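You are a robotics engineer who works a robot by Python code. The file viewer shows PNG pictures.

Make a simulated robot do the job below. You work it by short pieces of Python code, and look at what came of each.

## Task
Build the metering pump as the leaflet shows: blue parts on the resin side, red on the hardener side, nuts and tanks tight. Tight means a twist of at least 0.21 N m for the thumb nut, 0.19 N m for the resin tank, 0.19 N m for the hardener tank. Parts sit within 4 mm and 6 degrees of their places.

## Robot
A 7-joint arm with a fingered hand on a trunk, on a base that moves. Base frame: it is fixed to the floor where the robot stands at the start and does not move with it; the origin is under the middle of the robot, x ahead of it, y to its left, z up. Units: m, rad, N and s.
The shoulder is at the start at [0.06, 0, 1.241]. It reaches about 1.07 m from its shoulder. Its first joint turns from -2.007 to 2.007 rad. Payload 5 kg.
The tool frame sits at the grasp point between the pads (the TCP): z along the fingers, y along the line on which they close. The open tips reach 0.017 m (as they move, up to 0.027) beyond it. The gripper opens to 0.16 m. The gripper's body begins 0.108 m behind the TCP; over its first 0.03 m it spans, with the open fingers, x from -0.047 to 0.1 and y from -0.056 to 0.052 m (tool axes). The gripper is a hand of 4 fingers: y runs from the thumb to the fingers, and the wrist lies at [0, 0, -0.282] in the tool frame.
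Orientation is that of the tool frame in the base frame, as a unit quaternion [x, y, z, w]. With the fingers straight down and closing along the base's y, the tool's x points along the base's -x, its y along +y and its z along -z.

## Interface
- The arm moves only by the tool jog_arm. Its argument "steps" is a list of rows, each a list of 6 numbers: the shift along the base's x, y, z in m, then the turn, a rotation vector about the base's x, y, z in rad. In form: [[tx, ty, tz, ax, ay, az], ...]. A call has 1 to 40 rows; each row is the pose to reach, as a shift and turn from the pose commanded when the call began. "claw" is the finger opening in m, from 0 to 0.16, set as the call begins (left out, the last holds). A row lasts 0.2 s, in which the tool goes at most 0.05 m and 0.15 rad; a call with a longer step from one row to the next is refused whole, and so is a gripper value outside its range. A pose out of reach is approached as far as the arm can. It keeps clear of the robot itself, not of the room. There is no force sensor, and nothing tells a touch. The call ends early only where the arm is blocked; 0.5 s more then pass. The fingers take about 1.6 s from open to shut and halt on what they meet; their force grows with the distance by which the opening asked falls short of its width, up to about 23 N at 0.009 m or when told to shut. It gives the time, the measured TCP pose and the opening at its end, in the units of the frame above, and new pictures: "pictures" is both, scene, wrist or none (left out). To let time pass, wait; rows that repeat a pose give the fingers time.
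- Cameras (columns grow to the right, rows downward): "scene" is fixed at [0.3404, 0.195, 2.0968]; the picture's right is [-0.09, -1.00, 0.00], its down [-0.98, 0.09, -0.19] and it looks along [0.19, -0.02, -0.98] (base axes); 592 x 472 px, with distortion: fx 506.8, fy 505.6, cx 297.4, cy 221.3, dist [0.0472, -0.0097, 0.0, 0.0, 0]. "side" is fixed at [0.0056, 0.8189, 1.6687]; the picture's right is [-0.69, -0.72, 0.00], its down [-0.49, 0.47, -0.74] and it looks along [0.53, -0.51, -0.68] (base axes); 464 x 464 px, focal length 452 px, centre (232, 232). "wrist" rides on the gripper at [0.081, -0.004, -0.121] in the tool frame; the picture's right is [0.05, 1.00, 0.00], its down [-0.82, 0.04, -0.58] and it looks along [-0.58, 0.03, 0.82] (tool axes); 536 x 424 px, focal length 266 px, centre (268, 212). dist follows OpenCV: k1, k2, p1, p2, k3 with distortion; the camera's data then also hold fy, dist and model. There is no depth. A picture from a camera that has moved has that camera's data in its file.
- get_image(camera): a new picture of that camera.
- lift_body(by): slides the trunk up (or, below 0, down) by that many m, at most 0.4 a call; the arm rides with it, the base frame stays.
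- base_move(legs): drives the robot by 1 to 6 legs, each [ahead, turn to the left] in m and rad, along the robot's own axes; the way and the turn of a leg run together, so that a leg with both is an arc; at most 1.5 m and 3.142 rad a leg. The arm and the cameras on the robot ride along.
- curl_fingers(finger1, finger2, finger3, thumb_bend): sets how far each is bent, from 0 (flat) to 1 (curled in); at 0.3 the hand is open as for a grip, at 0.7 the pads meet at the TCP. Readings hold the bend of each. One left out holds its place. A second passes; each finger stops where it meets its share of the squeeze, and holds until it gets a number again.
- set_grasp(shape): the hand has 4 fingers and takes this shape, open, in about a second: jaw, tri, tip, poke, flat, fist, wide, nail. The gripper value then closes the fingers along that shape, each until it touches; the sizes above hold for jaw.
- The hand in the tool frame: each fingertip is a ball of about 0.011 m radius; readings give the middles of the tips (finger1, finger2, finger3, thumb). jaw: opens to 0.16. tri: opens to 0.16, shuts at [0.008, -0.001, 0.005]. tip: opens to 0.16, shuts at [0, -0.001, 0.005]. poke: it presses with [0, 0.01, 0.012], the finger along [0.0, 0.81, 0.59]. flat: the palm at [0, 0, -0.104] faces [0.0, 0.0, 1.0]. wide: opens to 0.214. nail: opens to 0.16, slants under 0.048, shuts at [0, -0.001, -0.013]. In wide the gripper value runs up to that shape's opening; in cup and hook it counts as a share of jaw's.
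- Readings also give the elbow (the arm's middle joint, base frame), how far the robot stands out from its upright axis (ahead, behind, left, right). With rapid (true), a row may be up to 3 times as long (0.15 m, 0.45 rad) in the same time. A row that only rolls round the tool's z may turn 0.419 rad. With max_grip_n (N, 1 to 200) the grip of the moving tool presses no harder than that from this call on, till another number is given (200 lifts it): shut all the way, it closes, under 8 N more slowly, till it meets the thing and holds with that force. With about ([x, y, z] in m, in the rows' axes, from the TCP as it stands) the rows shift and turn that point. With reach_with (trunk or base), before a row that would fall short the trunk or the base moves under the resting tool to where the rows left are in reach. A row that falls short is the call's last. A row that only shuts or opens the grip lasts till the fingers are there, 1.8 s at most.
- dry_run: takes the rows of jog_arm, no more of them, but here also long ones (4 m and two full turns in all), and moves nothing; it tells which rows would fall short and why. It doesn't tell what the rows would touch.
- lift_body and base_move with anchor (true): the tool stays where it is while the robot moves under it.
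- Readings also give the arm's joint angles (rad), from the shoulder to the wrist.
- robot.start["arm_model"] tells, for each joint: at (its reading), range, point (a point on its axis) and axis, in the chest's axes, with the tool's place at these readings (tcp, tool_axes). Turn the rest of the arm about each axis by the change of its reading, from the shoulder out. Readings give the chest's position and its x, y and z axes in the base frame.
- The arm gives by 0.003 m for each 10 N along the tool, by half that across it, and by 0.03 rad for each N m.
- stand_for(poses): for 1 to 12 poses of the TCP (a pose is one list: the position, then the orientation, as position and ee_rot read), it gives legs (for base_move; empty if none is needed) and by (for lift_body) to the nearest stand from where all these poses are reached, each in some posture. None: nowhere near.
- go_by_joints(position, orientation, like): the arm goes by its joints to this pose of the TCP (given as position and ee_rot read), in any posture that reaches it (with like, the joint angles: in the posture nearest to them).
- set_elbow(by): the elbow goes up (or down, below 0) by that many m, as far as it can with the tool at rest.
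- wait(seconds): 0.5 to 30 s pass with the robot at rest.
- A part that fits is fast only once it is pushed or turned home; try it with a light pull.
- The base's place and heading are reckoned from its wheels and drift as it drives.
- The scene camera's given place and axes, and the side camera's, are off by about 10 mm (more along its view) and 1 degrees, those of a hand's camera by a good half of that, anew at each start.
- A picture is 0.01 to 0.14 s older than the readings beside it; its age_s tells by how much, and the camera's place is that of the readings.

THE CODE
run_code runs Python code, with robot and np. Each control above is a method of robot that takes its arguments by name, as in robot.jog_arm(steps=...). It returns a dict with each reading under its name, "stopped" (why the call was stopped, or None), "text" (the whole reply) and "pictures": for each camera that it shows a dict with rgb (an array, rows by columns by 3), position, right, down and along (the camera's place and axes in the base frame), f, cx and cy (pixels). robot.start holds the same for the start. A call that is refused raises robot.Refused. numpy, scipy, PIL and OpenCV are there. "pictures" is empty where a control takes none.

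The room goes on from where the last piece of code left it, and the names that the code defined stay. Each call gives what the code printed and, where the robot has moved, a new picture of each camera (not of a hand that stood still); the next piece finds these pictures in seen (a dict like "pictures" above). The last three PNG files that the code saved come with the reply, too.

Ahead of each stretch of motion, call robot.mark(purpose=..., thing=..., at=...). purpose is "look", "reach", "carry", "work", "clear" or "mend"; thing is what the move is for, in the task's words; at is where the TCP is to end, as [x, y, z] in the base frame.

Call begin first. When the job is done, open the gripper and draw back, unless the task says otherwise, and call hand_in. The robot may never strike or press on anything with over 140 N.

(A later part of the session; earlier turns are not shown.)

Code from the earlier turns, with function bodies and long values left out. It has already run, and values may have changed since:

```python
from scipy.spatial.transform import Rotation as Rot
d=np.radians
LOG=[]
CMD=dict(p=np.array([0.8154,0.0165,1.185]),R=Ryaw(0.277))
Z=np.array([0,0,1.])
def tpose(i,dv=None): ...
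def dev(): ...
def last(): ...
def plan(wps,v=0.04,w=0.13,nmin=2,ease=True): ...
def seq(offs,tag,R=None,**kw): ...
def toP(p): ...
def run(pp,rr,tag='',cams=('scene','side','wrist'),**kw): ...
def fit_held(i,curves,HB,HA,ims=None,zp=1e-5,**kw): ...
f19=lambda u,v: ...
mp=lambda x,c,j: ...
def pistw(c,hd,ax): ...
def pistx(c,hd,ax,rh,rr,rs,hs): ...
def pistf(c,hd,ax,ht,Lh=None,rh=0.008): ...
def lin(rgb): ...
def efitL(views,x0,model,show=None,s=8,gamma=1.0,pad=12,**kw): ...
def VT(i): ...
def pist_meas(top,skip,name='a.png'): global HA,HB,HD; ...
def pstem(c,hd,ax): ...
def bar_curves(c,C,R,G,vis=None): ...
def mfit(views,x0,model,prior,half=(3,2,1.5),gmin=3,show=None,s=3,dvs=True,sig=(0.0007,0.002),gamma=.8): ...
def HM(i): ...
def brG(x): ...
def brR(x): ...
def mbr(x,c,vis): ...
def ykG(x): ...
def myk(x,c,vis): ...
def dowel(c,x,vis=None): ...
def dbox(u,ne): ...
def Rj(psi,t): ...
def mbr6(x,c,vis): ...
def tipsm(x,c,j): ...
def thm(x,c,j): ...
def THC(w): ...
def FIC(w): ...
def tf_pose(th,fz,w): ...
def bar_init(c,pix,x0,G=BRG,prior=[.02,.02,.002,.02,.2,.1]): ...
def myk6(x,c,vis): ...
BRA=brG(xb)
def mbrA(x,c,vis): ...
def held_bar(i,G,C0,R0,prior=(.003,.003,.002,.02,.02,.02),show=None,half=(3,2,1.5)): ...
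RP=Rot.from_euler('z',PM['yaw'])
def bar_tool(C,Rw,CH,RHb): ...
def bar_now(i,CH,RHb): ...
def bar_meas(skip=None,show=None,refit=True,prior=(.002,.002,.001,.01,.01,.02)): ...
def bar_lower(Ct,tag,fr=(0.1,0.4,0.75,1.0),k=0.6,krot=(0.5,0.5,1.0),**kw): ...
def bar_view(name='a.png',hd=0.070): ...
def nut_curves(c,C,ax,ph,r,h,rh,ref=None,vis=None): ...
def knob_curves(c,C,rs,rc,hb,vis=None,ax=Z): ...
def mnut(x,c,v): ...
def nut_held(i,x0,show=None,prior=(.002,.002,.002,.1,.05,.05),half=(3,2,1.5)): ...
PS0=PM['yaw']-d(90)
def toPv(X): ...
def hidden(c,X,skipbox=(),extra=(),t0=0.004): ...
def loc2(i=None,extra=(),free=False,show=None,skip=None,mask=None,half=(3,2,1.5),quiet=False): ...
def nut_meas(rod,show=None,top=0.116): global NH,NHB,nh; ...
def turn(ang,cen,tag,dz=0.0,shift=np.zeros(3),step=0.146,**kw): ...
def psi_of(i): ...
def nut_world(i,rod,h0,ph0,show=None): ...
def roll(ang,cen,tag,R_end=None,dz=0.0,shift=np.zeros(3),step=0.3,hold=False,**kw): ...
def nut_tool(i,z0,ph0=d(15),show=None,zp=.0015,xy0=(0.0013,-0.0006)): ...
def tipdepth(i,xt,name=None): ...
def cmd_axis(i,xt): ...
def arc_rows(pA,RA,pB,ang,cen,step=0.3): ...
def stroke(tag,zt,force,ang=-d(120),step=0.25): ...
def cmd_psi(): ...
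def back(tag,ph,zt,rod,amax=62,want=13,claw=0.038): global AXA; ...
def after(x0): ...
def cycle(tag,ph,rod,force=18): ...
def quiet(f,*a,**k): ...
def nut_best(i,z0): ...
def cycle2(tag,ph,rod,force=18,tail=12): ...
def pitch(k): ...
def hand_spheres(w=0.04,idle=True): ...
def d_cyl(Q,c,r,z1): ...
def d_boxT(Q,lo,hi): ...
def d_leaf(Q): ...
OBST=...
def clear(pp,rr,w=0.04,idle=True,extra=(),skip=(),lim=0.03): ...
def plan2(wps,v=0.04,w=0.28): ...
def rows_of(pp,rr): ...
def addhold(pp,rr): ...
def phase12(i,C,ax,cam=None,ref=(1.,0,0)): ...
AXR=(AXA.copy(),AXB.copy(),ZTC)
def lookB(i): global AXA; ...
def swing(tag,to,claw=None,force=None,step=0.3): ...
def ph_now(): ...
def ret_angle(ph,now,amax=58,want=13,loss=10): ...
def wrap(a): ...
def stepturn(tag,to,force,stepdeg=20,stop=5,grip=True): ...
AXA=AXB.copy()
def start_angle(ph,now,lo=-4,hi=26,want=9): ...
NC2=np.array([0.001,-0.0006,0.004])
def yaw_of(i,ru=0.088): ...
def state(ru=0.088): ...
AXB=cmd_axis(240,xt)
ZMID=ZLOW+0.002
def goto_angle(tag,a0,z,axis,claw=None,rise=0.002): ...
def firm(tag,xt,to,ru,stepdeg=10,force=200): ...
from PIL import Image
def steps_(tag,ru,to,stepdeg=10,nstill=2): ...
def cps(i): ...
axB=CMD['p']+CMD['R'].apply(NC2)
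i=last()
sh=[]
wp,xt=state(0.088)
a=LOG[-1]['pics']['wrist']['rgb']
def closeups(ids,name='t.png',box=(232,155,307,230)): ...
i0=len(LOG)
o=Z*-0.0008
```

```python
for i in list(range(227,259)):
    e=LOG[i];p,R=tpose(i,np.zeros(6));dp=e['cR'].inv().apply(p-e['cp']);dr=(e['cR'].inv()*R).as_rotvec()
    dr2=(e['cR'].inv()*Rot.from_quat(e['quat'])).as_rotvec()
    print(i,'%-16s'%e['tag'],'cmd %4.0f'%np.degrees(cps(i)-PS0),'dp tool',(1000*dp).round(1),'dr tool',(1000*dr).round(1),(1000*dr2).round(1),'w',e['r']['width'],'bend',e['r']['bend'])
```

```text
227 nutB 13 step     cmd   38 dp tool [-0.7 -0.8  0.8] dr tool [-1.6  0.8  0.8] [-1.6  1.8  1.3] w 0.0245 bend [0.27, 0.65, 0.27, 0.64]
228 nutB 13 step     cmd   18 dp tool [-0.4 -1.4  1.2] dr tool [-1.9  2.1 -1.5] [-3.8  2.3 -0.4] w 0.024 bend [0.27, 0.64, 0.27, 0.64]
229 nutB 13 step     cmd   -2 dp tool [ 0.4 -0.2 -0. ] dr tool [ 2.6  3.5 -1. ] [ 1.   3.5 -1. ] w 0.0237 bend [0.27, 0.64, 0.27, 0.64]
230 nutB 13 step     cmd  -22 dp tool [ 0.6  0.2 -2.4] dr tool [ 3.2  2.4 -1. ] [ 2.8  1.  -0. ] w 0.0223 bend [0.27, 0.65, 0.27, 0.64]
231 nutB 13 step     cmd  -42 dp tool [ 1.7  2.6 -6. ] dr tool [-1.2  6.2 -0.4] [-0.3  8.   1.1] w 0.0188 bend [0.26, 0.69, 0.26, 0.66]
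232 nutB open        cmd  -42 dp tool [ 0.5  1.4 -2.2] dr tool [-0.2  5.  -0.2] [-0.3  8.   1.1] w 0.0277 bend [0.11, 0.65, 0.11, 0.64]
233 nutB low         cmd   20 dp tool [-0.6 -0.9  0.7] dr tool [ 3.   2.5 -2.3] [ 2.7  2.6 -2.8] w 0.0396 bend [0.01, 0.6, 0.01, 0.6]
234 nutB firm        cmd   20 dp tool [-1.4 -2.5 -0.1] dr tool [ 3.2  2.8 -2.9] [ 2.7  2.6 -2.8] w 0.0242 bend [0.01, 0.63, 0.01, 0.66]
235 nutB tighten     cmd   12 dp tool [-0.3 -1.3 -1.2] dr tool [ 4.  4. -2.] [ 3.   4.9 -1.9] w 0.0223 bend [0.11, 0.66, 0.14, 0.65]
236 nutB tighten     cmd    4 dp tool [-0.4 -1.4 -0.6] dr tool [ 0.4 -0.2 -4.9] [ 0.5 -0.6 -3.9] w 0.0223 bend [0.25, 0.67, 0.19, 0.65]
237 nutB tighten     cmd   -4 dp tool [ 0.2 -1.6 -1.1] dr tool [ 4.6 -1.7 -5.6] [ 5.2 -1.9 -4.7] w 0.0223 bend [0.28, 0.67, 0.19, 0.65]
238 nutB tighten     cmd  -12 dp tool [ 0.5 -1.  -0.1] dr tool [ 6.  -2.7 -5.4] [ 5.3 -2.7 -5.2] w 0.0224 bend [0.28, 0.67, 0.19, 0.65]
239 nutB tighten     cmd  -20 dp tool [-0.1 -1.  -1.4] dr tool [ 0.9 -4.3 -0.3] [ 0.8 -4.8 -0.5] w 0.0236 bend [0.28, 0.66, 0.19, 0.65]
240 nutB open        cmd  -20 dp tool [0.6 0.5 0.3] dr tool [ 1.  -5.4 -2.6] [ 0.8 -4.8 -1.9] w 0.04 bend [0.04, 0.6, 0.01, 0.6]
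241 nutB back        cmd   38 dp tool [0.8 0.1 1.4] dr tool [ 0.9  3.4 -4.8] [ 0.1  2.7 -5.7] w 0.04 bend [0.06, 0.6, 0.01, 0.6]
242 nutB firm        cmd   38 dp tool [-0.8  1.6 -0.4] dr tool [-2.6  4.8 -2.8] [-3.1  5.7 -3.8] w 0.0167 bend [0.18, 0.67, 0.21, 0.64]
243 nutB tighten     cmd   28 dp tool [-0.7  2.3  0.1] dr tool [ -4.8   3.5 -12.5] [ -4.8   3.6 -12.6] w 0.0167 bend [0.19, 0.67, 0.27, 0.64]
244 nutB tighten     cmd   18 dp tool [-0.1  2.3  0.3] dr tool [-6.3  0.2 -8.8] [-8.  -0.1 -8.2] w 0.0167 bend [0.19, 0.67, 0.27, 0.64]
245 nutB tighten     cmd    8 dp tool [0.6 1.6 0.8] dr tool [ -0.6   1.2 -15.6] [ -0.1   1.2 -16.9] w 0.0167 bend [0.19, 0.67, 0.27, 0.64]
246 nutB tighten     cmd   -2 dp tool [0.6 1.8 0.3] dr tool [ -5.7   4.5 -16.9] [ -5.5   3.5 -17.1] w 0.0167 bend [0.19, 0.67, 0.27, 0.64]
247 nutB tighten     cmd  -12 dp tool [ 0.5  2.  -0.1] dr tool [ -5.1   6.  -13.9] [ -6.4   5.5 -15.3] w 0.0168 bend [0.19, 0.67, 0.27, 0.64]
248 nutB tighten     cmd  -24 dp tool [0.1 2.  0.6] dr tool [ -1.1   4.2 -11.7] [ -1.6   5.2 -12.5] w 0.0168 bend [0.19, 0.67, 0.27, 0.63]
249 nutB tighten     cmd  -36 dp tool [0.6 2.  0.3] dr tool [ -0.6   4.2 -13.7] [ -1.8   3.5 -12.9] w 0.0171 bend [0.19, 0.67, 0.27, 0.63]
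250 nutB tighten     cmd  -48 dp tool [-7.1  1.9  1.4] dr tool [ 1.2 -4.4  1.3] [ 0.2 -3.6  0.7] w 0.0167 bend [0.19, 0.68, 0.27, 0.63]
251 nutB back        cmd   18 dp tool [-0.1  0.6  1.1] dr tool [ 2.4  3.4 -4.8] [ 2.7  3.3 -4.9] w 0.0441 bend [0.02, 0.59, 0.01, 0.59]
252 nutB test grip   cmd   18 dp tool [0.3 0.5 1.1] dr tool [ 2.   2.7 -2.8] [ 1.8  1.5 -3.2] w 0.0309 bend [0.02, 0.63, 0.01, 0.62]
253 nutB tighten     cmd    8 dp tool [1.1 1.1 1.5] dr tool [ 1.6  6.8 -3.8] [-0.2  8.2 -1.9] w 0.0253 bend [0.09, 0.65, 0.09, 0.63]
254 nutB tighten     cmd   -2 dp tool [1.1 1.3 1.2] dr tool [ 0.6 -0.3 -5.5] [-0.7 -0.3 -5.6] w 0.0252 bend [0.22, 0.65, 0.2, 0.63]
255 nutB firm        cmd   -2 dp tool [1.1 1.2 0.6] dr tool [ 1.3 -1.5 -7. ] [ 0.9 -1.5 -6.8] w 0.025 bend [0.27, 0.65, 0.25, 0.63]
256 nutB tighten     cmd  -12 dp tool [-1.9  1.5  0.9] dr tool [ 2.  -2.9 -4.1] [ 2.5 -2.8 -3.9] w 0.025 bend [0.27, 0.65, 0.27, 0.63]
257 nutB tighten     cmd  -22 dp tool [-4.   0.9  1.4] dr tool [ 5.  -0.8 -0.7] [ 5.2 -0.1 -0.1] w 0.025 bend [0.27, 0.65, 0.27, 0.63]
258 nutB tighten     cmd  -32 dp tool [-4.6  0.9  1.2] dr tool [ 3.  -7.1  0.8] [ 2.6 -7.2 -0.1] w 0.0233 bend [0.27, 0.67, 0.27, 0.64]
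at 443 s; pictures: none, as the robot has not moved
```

```python
i0=len(LOG)
goto_angle('nutB back',48,ZMID,axB,claw=0.04)
wp,xt=state(0.088)
o=CMD['R'].apply([xt[0]-0.001,xt[1]+0.0006,0])*[1,1,0]
quiet(seq,[o]*4,'nutB firm',claw=0.0,max_grip_n=200);state(0.088);print(LOG[-1]['r']['bend'],LOG[-1]['r']['clock']-LOG[-2]['r']['clock'])
closeups(range(i0,len(LOG)))
```

```text
259 cmd 48: twist 0.8 mrad, phase in hand 9.8, in world 14.9 in tool [ 0.7 -0.2  7.4] w 0.04 dev [ 0.3 -0.9  0.2] q7 -0.325 tips [[-0.0003, 0.0309, 0.0066], [0.0003, -0.0328, 0.0041]]
   260 cmd 48: twist -0.3 mrad, phase in hand 12.7, in world 17.8 in tool [ 1.9 -0.8  6.4] w 0.0208 dev [ 1.  -0.9 -0.8] q7 -0.33 tips [[0.0002, 0.0172, 0.0046], [-0.0001, -0.0211, 0.0026]]
[0.14, 0.67, 0.15, 0.64] 1.8999999999999773
at 448 s; pictures: scene, wrist, side, t.png
```

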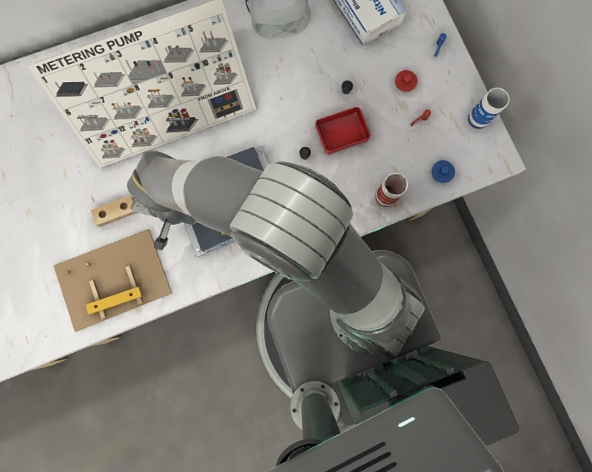

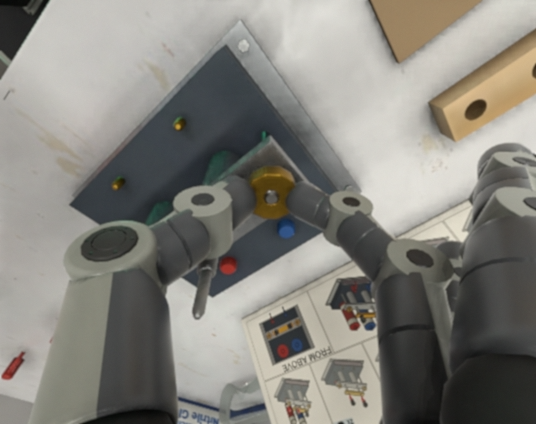

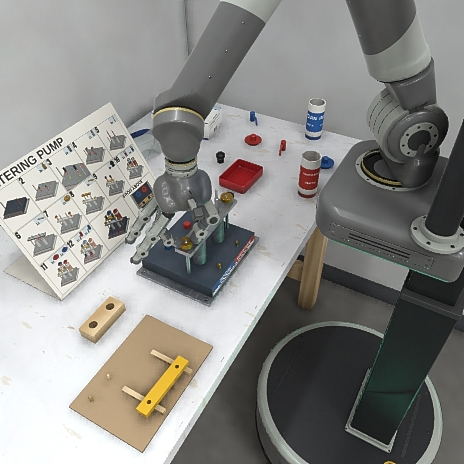

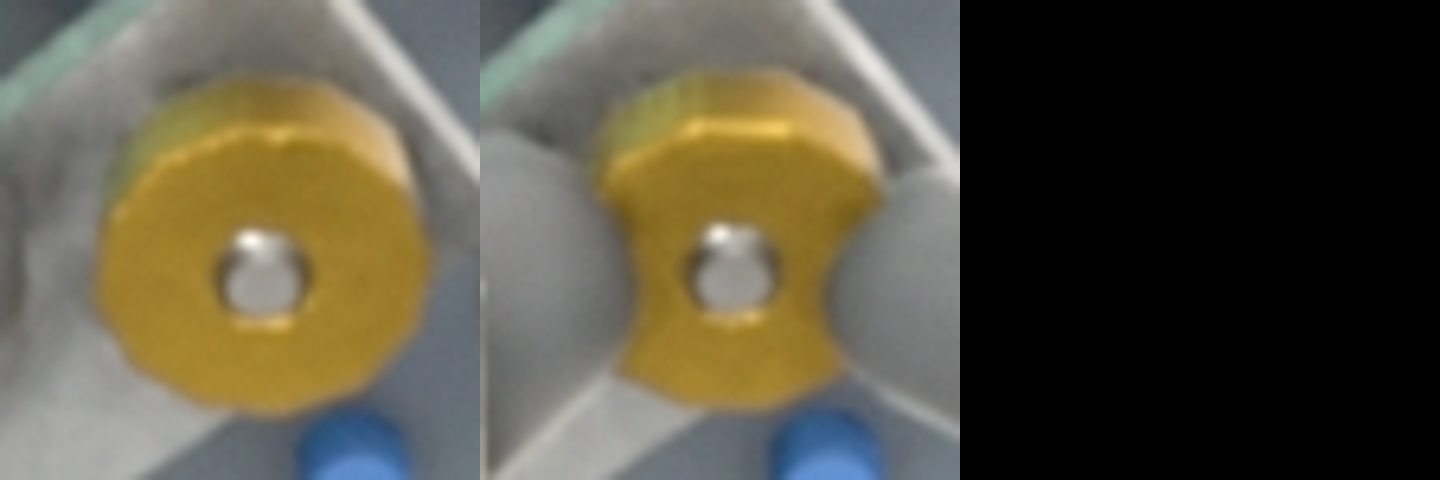

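```python
def rod_px(i):
    a=LOG[i]['pics']['wrist']['rgb'].astype(float);y=(a[...,0]-a[...,2])/(a.sum(2)+1)   # brass is yellow, the rod grey
    yy,xx=np.mgrid[:424,:536];best=None
    for v in np.arange(184,208,0.5):
        for u in np.arange(262,280,0.5):
            s=(slice(int(v)-12,int(v)+13),slice(int(u)-12,int(u)+13));r=np.hypot(xx[s]-u,(yy[s]-v))
            sc=y[s][(r>8)&(r<11)].mean()-y[s][r<6].mean()
            if best is None or sc>best[0]: best=(sc,u,v)
    return best[1:]
print([rod_px(i) for i in (243,246,249,250,256,259,260)])
def steps2(tag,ru,to,stepdeg=10,row0=198.8):
    w0,xt=quiet(state,ru);still=0
    while np.degrees(cmd_psi()-PS0)>to+1:
        u_,v_=rod_px(last());sh=CMD['R'].apply([np.clip((row0-v_)/1450,-0.002,0.002),0,0])*[1,1,0]
        quiet(turn,-d(stepdeg),NC2,tag+' tighten',step=0.2,shift=sh);w1,xt=state(ru);mv=(w0-w1+5)%30-5;w0=w1;u_,v_=rod_px(last());print('      nut moved %.1f'%mv,'rod',u_,v_)
        still=still+1 if mv<0.3*stepdeg else 0
        if still>=2 or dev()[2]>0.0028 or LOG[-1]['r']['width']<0.0135 or abs(v_-row0)>5: break
i0=last()
r0=np.mean([rod_px(i)[1] for i in (243,246,249)])
steps2('nutB',0.088,8,row0=r0)
closeups(range(i0,len(LOG)))
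```

```text
[(np.float64(267.5), np.float64(198.5)), (np.float64(267.5), np.float64(198.5)), (np.float64(267.5), np.float64(198.5)), (np.float64(267.5), np.float64(189.5)), (np.float64(271.5), np.float64(195.5)), (np.float64(272.5), np.float64(197.5)), (np.float64(271.5), np.float64(196.5))]
   261 cmd 38: twist -1.9 mrad, phase in hand 24.4, in world 19.4 in tool [ 1.1 -1.1  6. ] w 0.0208 dev [ 1.4 -0.9 -0.9] q7 -0.161 tips [[0.0002, 0.0172, 0.0046], [-0.0001, -0.0211, 0.0026]]
      nut moved -1.6 rod 270.5 198.5
   262 cmd 28: twist 12.9 mrad, phase in hand 30.0, in world 15.8 in tool [ 0.6 -0.9  5.4] w 0.0208 dev [ 0.5 -0.8 -0.7] q7 -0.028 tips [[0.0006, 0.0184, 0.0057], [-0.0003, -0.0219, 0.0037]]
      nut moved 3.6 rod 271.5 199.5
   263 cmd 18: twist 7.6 mrad, phase in hand 12.2, in world 17.7 in tool [ 1.5 -1.4  6.3] w 0.0205 dev [-2.2  2.7 -0.3] q7 0.14 tips [[0.0006, 0.0184, 0.0057], [0.0002, -0.0207, 0.0026]]
      nut moved -1.9 rod 271.5 204.5
at 450 s; pictures: scene, wrist, side, t.png
```

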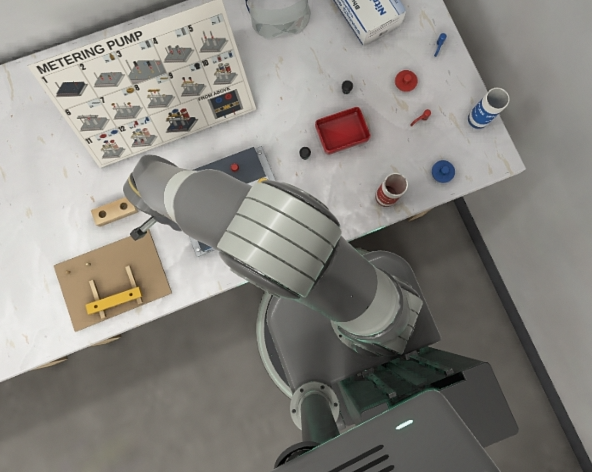

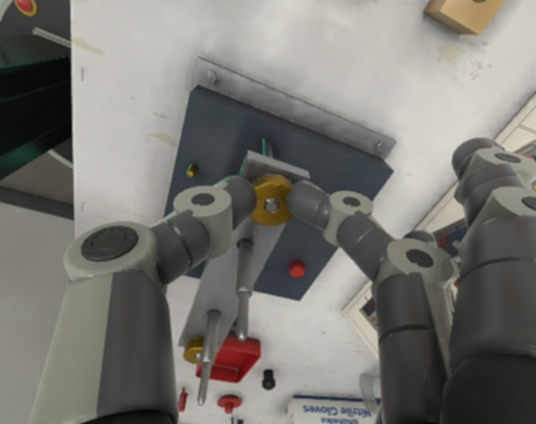

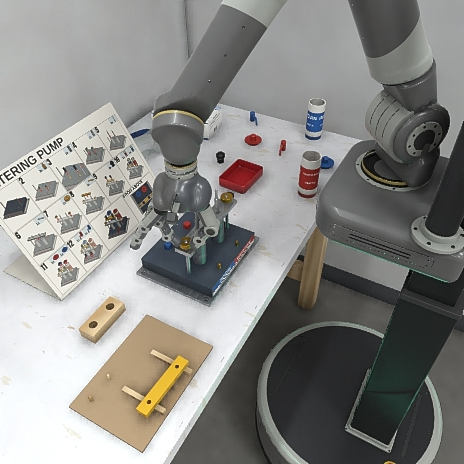

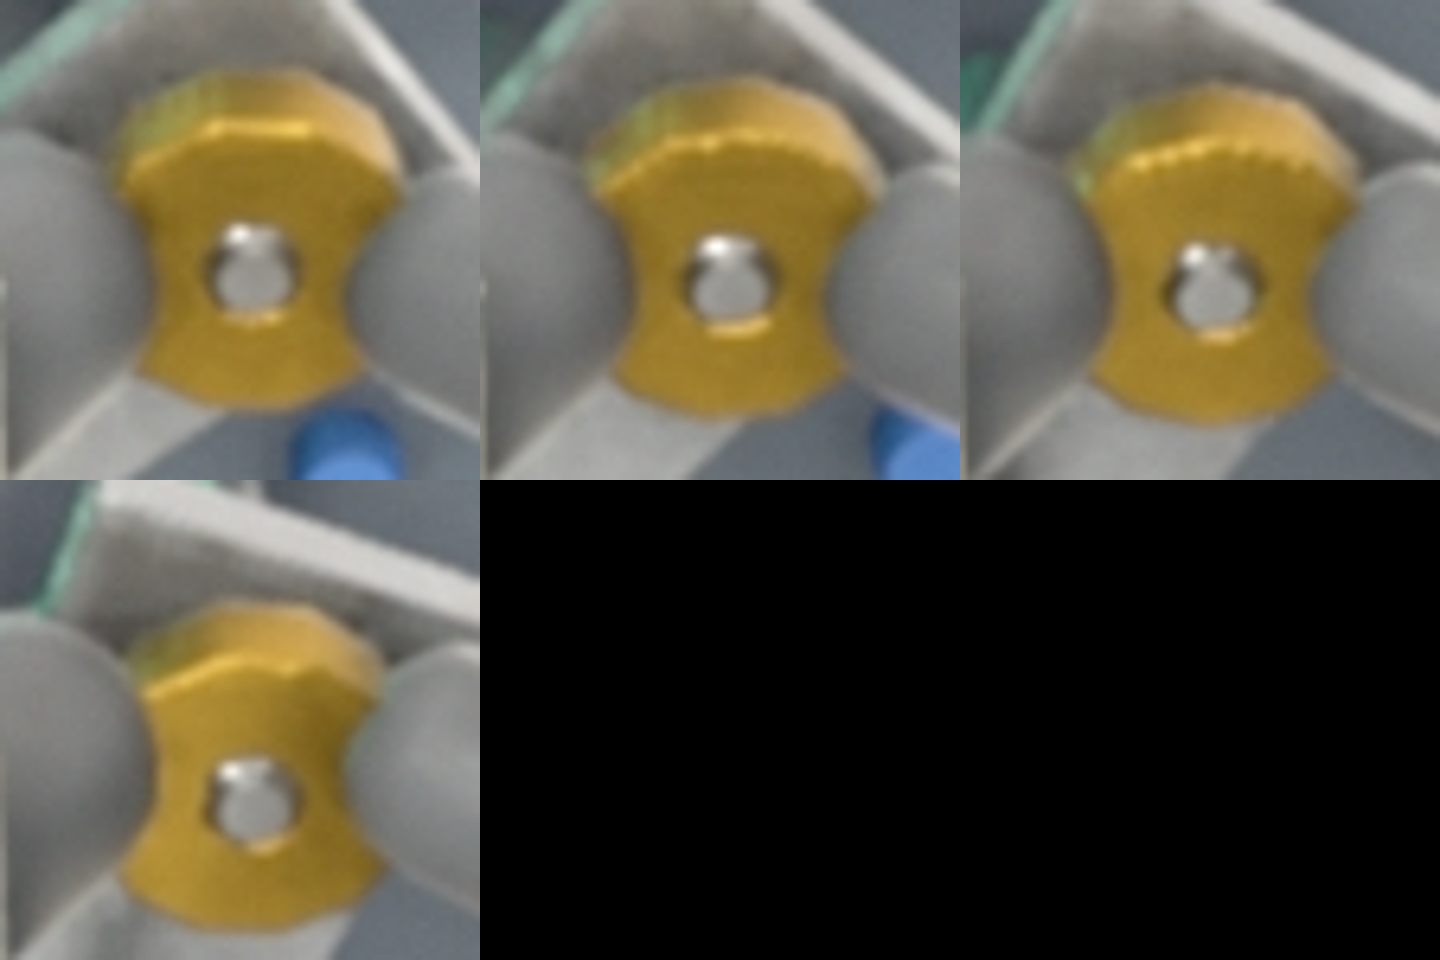

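```python
print(OBST)
Ra=CMD['R'];p0=CMD['p'].copy()
def Rpsi(a): return Rot.from_euler('z',d(a)-(cmd_psi()-PS0))*CMD['R']
axR=np.r_[AXR[0][:2],AXR[2]-0.0022]
R42=Rpsi(40);R00=Rpsi(2)
pR=axR-R42.apply(NC2)*[1,1,0]
uP=RP.apply([0,1,0])
wps=[(p0+Z*0.008-uP*0.012,Rpsi(10)),(p0+Z*0.012-uP*0.046,R00),(pR+Z*0.012+uP*0.046,R00),(pR+Z*0.008+uP*0.008,Rpsi(25)),(pR+Z*0.004,R42)]
print(toP(p0),toP(pR))
```

```text
{'leaflet': <function d_leaf at 0x7fc51cb48220>, 'goggles': <function <lambda> at 0x7fc51cb489a0>, 'gloves': <function <lambda> at 0x7fc51cb08360>, 'tray': <function <lambda> at 0x7fc51cb0af20>, 'block': <function <lambda> at 0x7fc51cb098a0>, 'bridge': <function <lambda> at 0x7fc51cb089a0>, 'pisR': <function <lambda> at 0x7fc51cb0ba60>, 'pisB': <function <lambda> at 0x7fc51cb09a80>, 'nutR': <function <lambda> at 0x7fc51cb09120>, 'tankR': <function <lambda> at 0x7fc51cb0b600>, 'tankB': <function <lambda> at 0x7fc51cb08a40>, 'kn1': <function <lambda> at 0x7fc51cb08b80>, 'kn2': <function <lambda> at 0x7fc51cb08ae0>}
[0.0003 0.0878 0.1073] [ 0.0013 -0.087   0.1071]
at 450 s; pictures: none, as the robot has not moved
```

```python
pp,rr=plan(wps,0.035,0.14)
pp=np.vstack([[p0]*3,pp]);rr=Rot.concatenate([Ra]*3+list(rr))
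clear(pp[3:],rr[3:],0.05,lim=0.02)
robot.mark(purpose='reach',thing='first thumb nut: to tighten it',at=[float(x) for x in pp[-1]])
run(pp,rr,'to nutR',claw=0.05)
i=last();print(loc2(i,extra=[((0,-0.088),0.017,0.086,0.102)],free=True))
xt=quiet(nut_tool,i,0.010);print((1000*xt[:3]).round(1),toP(tpose(i)[0]),toP(tpose(i)[0]+tpose(i)[1].apply(xt[:3])),phase12(i,xt[:3],[xt[4],xt[5],-1]),rod_px(i))
closeups([i])
```

```text
clearance bridge 2 mm at row 11/12 [0.0, -0.038, 0.007]
  clearance pisB 18 mm at row 2/12 [0.0, -0.038, 0.007]
  clearance pisR 15 mm at row 4/12 [0.0, -0.038, 0.007]
  clearance nutR 3 mm at row 8/12 [0.0, -0.038, 0.007]
# 264 to nutR pos [0.6289 0.2422 1.0062] w 0.0505 stopped None
   dev mm [-0.   1.1 -1.6] rot [0.0022 0.0055 0.0032] q [-0.368, 0.208, -0.11, 2.424, -0.051, 0.562, -0.686] t 453.8
loc2 264 dv [-0.1  0.2  0.5 -0.  -0.1  1.1] bridge [-0.8 -0.  85.6  4.1] n 92 82
[-0.0008 -0.      0.0856  0.0041]
[-0.4 -2.7 10. ] [ 0.0015 -0.0861  0.1102] [-0.0001 -0.0879  0.1002] (np.float64(6.707767871068827), np.float64(0.20461232800749568)) (np.float64(267.5), np.float64(196.5))
at 454 s; pictures: scene, wrist, side, t.png
```

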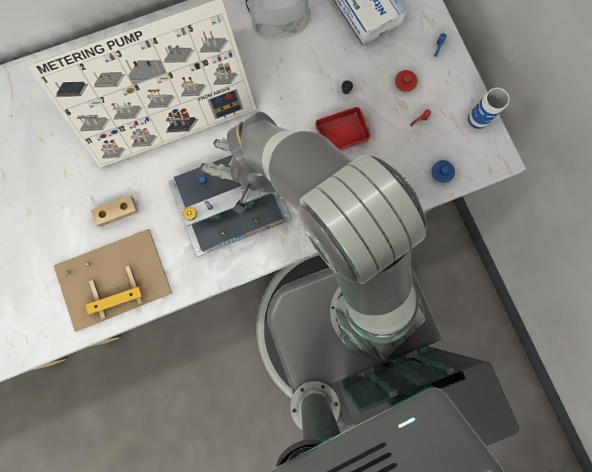

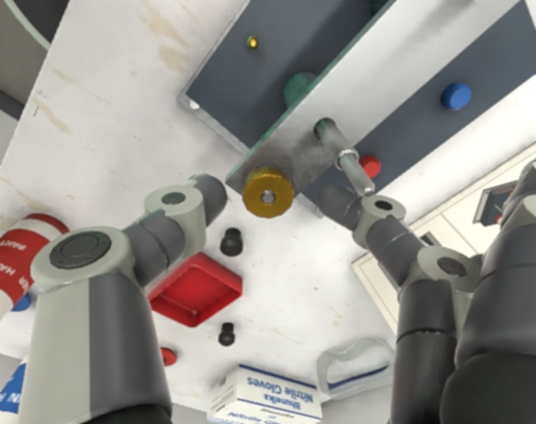

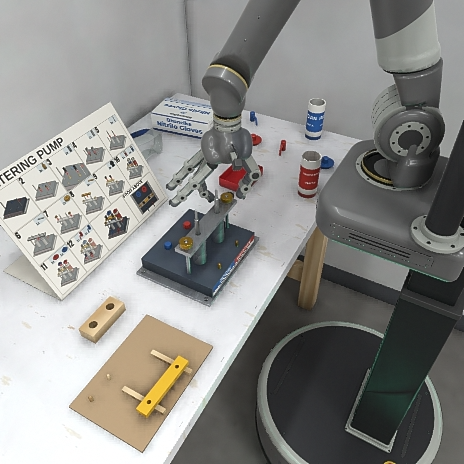

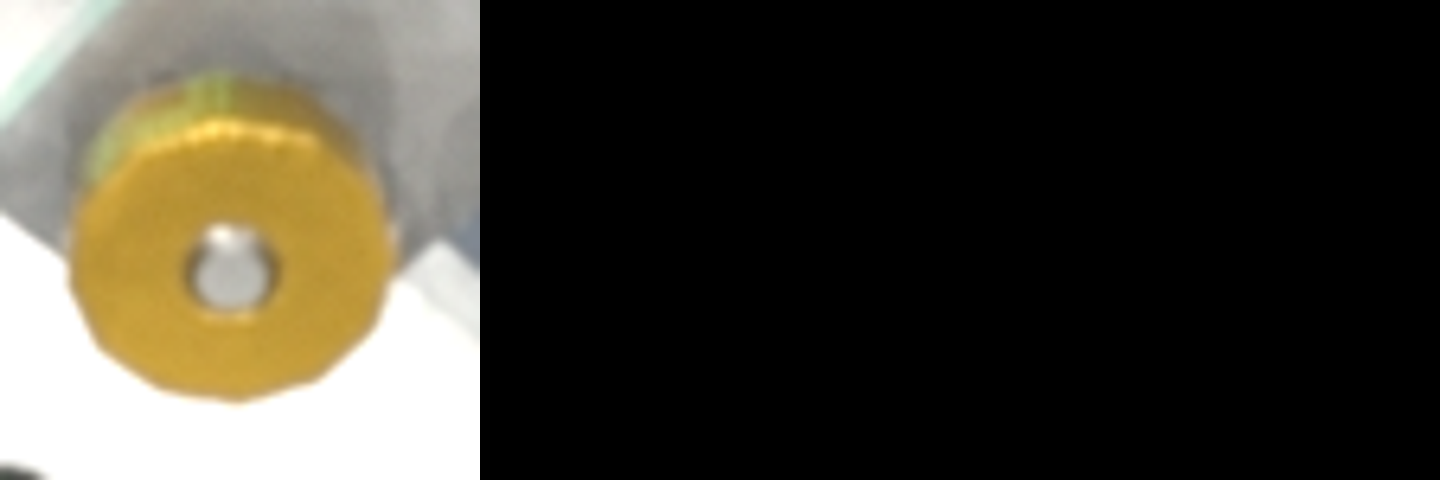

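```python
robot.mark(purpose='work',thing='first thumb nut: tighten it',at=[float(x) for x in pR])
i0=len(LOG)
o=CMD['R'].apply([xt[0]-0.001,xt[1]+0.0008,0])*[1,1,0]-Z*0.0036
quiet(seq,[o]*6,'nutR firm',claw=0.0,max_grip_n=200);state(-0.088);print(LOG[-1]['r']['bend'],rod_px(last()),toP(tpose(last())[0]))
steps2('nutR',-0.088,0,row0=198.5)
closeups(range(i0,len(LOG)))
```

```text
265 cmd 40: twist -0.5 mrad, phase in hand 7.2, in world 4.2 in tool [ 2.  -0.4  6.8] w 0.0262 dev [ 0.5  0.1 -0.6] q7 -0.691 tips [[-0.0004, 0.0204, 0.005], [0.0002, -0.025, 0.0033]]
[0.23, 0.65, 0.24, 0.63] (np.float64(271.5), np.float64(195.5)) [ 0.0014 -0.0893  0.1069]
   266 cmd 30: twist 5.4 mrad, phase in hand 15.5, in world 2.9 in tool [ 0.8 -0.6  6.3] w 0.0259 dev [ 0.9  0.  -0.4] q7 -0.515 tips [[-0.0004, 0.0204, 0.005], [-0.0002, -0.024, 0.0038]]
      nut moved 1.3 rod 271.5 198.5
   267 cmd 20: twist 3.3 mrad, phase in hand 20.9, in world 28.2 in tool [ 0.5 -0.6  6.7] w 0.0257 dev [ 0.9  0.2 -0.6] q7 -0.323 tips [[-0.0004, 0.0204, 0.005], [-0.0002, -0.024, 0.0038]]
      nut moved 4.7 rod 271.5 198.5
   268 cmd 10: twist 8.7 mrad, phase in hand 24.1, in world 21.7 in tool [ 0.2 -0.6  6.9] w 0.0257 dev [ 0.8  0.5 -0.6] q7 -0.157 tips [[-0.0004, 0.0204, 0.005], [-0.0002, -0.024, 0.0038]]
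      nut moved 6.5 rod 271.5 198.5
   269 cmd 0: twist 7.1 mrad, phase in hand 25.2, in world 12.7 in tool [ 0.9 -0.5  6.9] w 0.026 dev [ 1.1  0.  -0.3] q7 0.017 tips [[-0.0004, 0.0204, 0.005], [-0.0002, -0.024, 0.0038]]
      nut moved 9.0 rod 271.5 197.5
at 459 s; pictures: scene, wrist, side, t.png
```

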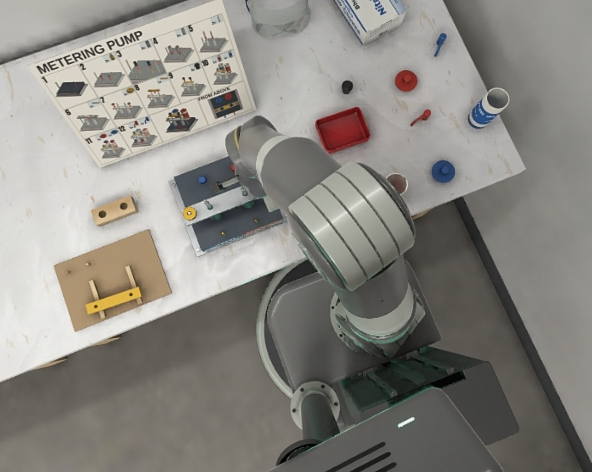

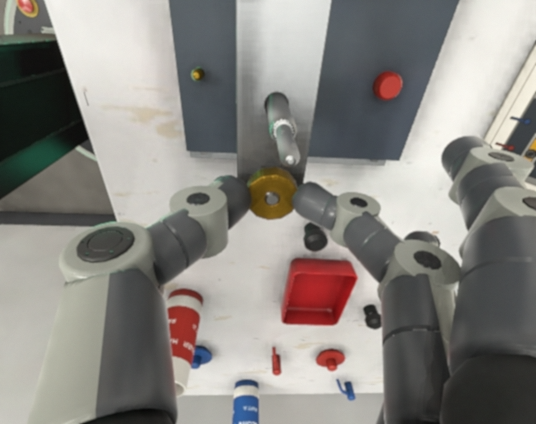

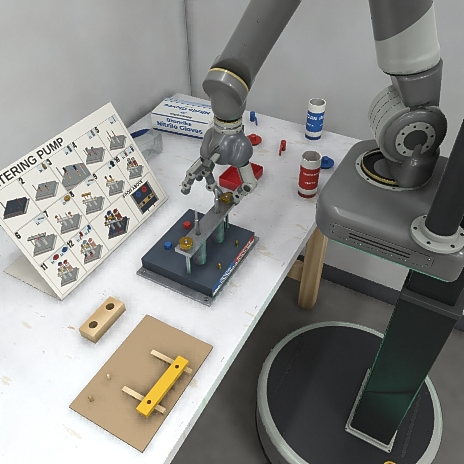

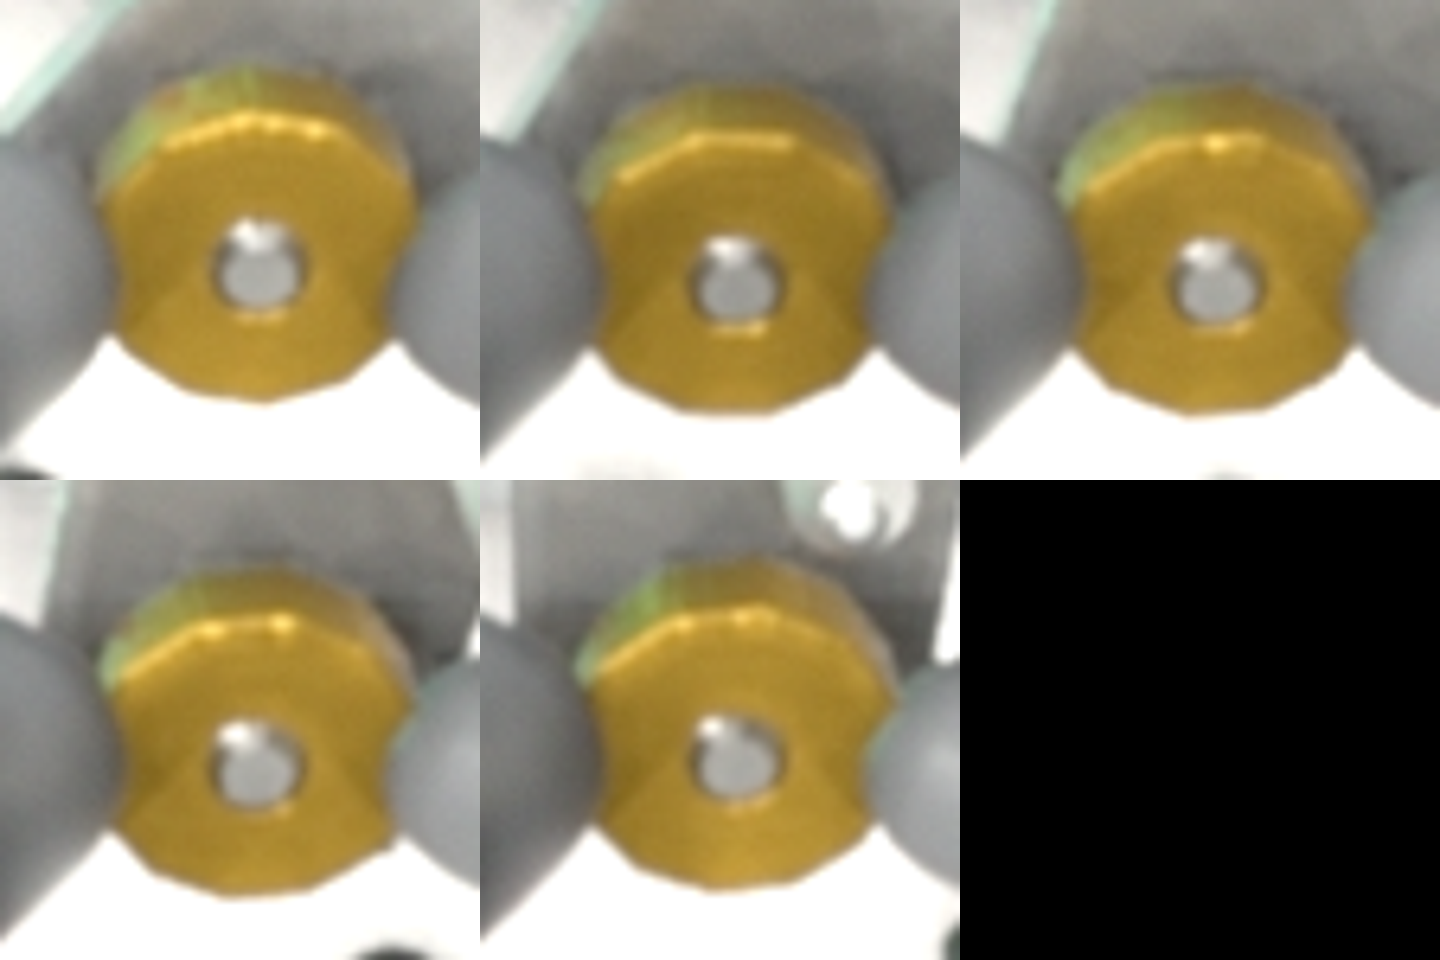

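```python
i0=len(LOG)
steps2('nutR',-0.088,-50,stepdeg=12.5,row0=198.5)
closeups(range(i0,len(LOG)))
```

```text
270 cmd -12: twist 4.1 mrad, phase in hand 26.3, in world 1.1 in tool [ 1.1 -0.6  6.3] w 0.026 dev [ 0.8 -0.4 -0.2] q7 0.239 tips [[-0.0004, 0.0204, 0.005], [-0.0002, -0.024, 0.0038]]
      nut moved 11.6 rod 271.5 198.5
   271 cmd -25: twist 8.5 mrad, phase in hand 27.7, in world 20.2 in tool [ 0.6 -0.4  7. ] w 0.026 dev [ 0.7 -0.2 -0.3] q7 0.45 tips [[-0.0001, 0.0224, 0.0054], [-0.0002, -0.024, 0.0038]]
      nut moved 10.9 rod 271.5 198.5
   272 cmd -37: twist 8.0 mrad, phase in hand 6.9, in world 16.9 in tool [ 0.2 -0.3  7. ] w 0.0247 dev [1.2 0.4 0. ] q7 0.637 tips [[-0.0002, 0.0201, 0.0059], [-0.0006, -0.0225, 0.0037]]
      nut moved 3.4 rod 271.5 198.5
   273 cmd -50: twist -6.1 mrad, phase in hand 15.1, in world 11.8 in tool [ 2.2 -0.7  7. ] w 0.023 dev [1.6 0.9 5.8] q7 0.855 tips [[0.0002, 0.0156, 0.0042], [-0.0002, -0.0149, 0.0009]]
      nut moved 5.1 rod 271.5 194.5
at 462 s; pictures: scene, wrist, side, t.png
```

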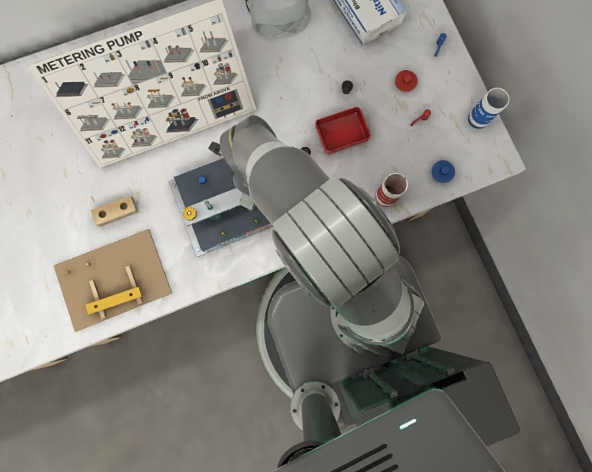

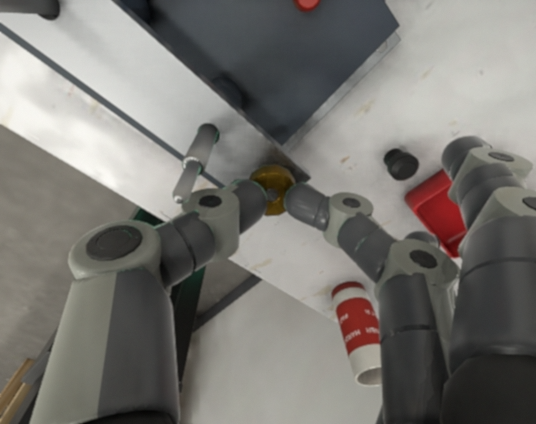

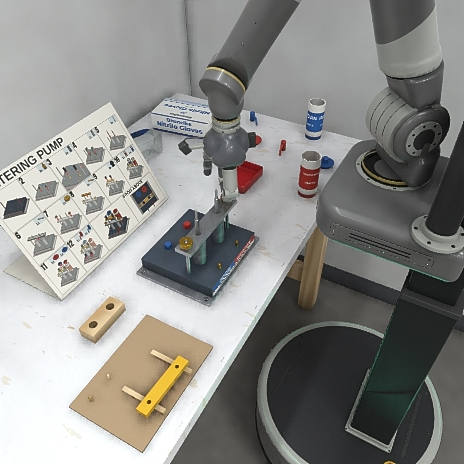

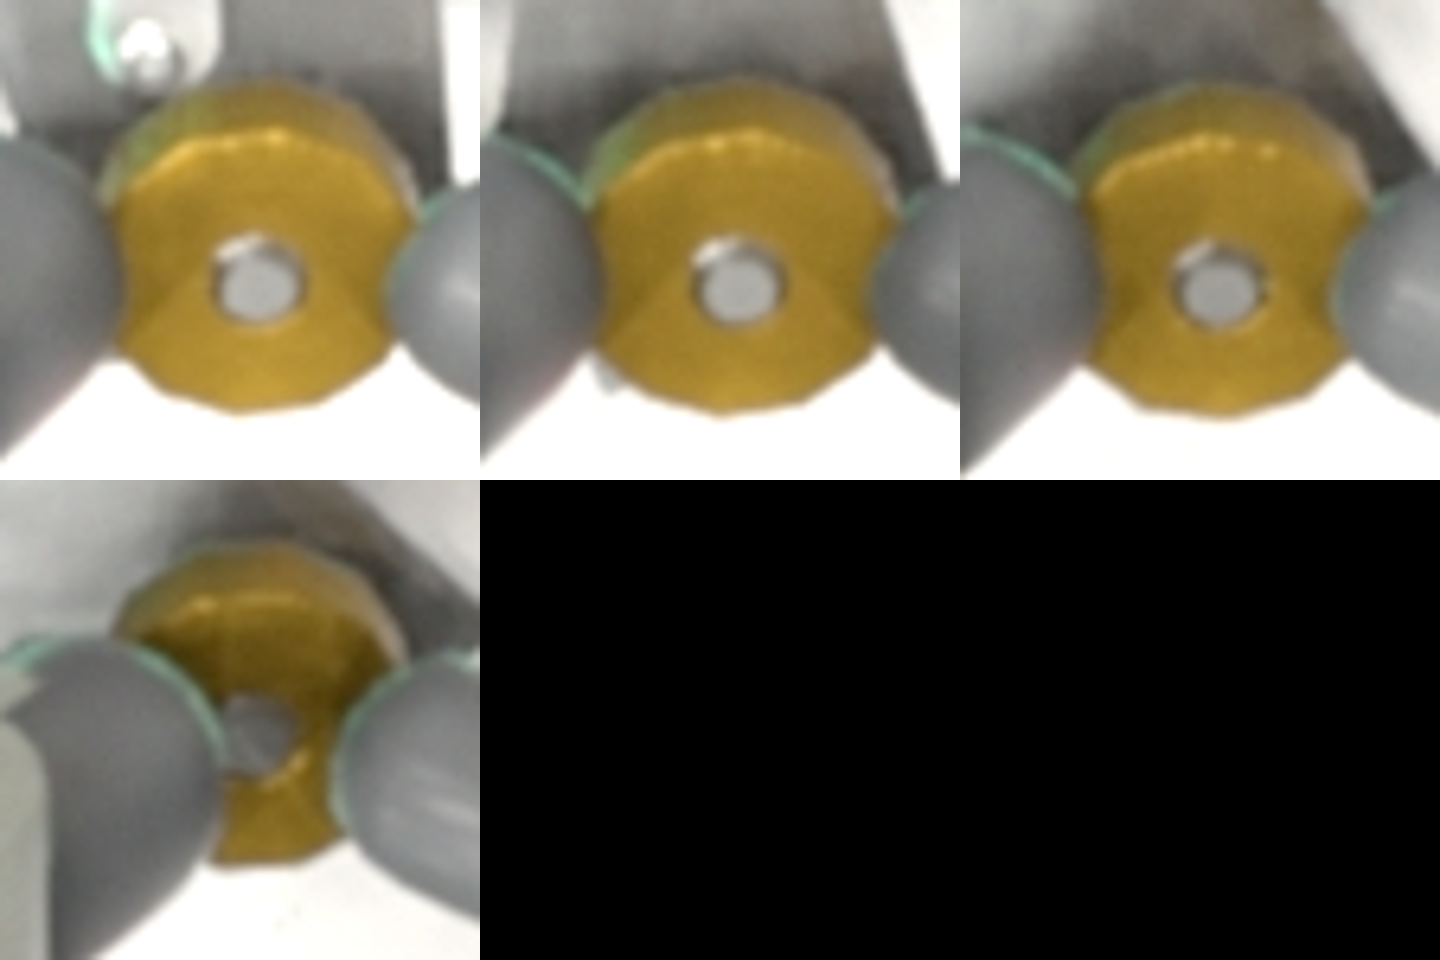

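```python
i0=len(LOG)
axR2=CMD['p']+CMD['R'].apply(NC2);zR=CMD['p'][2]-0.0004
axR0=LOG[266]['cp']+LOG[266]['cR'].apply(NC2);print(axR2,axR0,zR)
goto_angle('nutR back',42,zR,axR0,claw=0.04)
wp,xt=state(-0.088);print(toP(tpose(last())[0]),rod_px(last()))
```

```text
[0.6261 0.2406 1.0002] [0.6263 0.24   1.0002] 1.0038366858532923
   274 cmd 42: twist 6.4 mrad, phase in hand 18.8, in world 18.2 in tool [ 0.8 -1.1  5.9] w 0.0411 dev [ 1.6  0.2 -1.1] q7 -0.714 tips [[0.0006, 0.0305, 0.0061], [0.0004, -0.0335, 0.0045]]
[ 0.0012 -0.088   0.1061] (np.float64(270.5), np.float64(198.5))
at 465 s; pictures: scene, wrist, side
```

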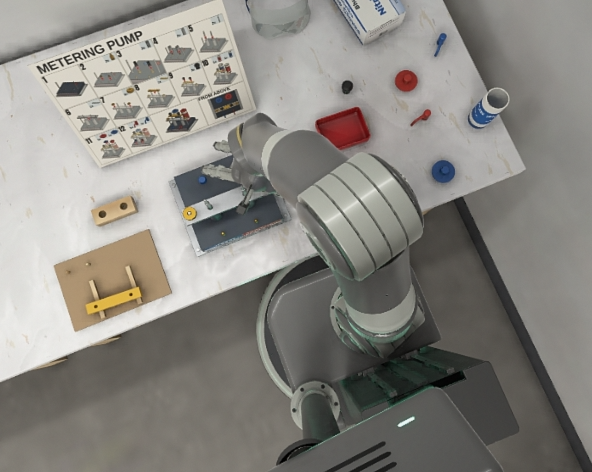

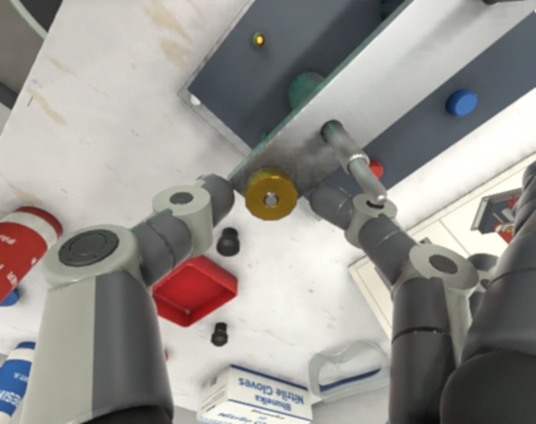

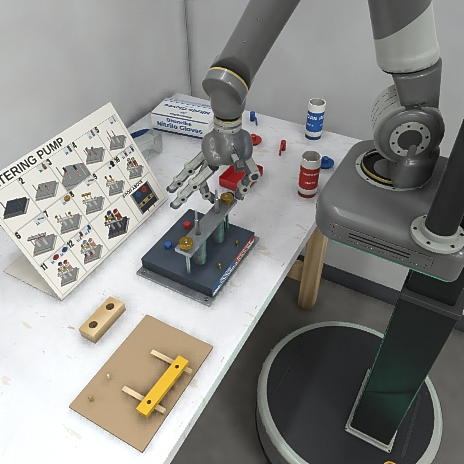

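```python
i0=len(LOG)
o=np.zeros(3)
quiet(seq,[o]*4,'nutR firm',claw=0.0,max_grip_n=200);state(-0.088);print(LOG[-1]['r']['bend'],rod_px(last()),toP(tpose(last())[0]),LOG[-1]['r']['clock']-LOG[-2]['r']['clock'])
closeups([last()])
```

```text
275 cmd 42: twist 4.4 mrad, phase in hand 19.0, in world 18.3 in tool [ 0.8 -1.   5.7] w 0.0256 dev [ 1.6  0.  -1.5] q7 -0.712 tips [[0.0004, 0.0214, 0.0054], [0.0001, -0.025, 0.0041]]
[0.24, 0.65, 0.23, 0.63] (np.float64(270.5), np.float64(199.5)) [ 0.0011 -0.0882  0.1056] 2.0
at 467 s; pictures: scene, wrist, side, t.png
```

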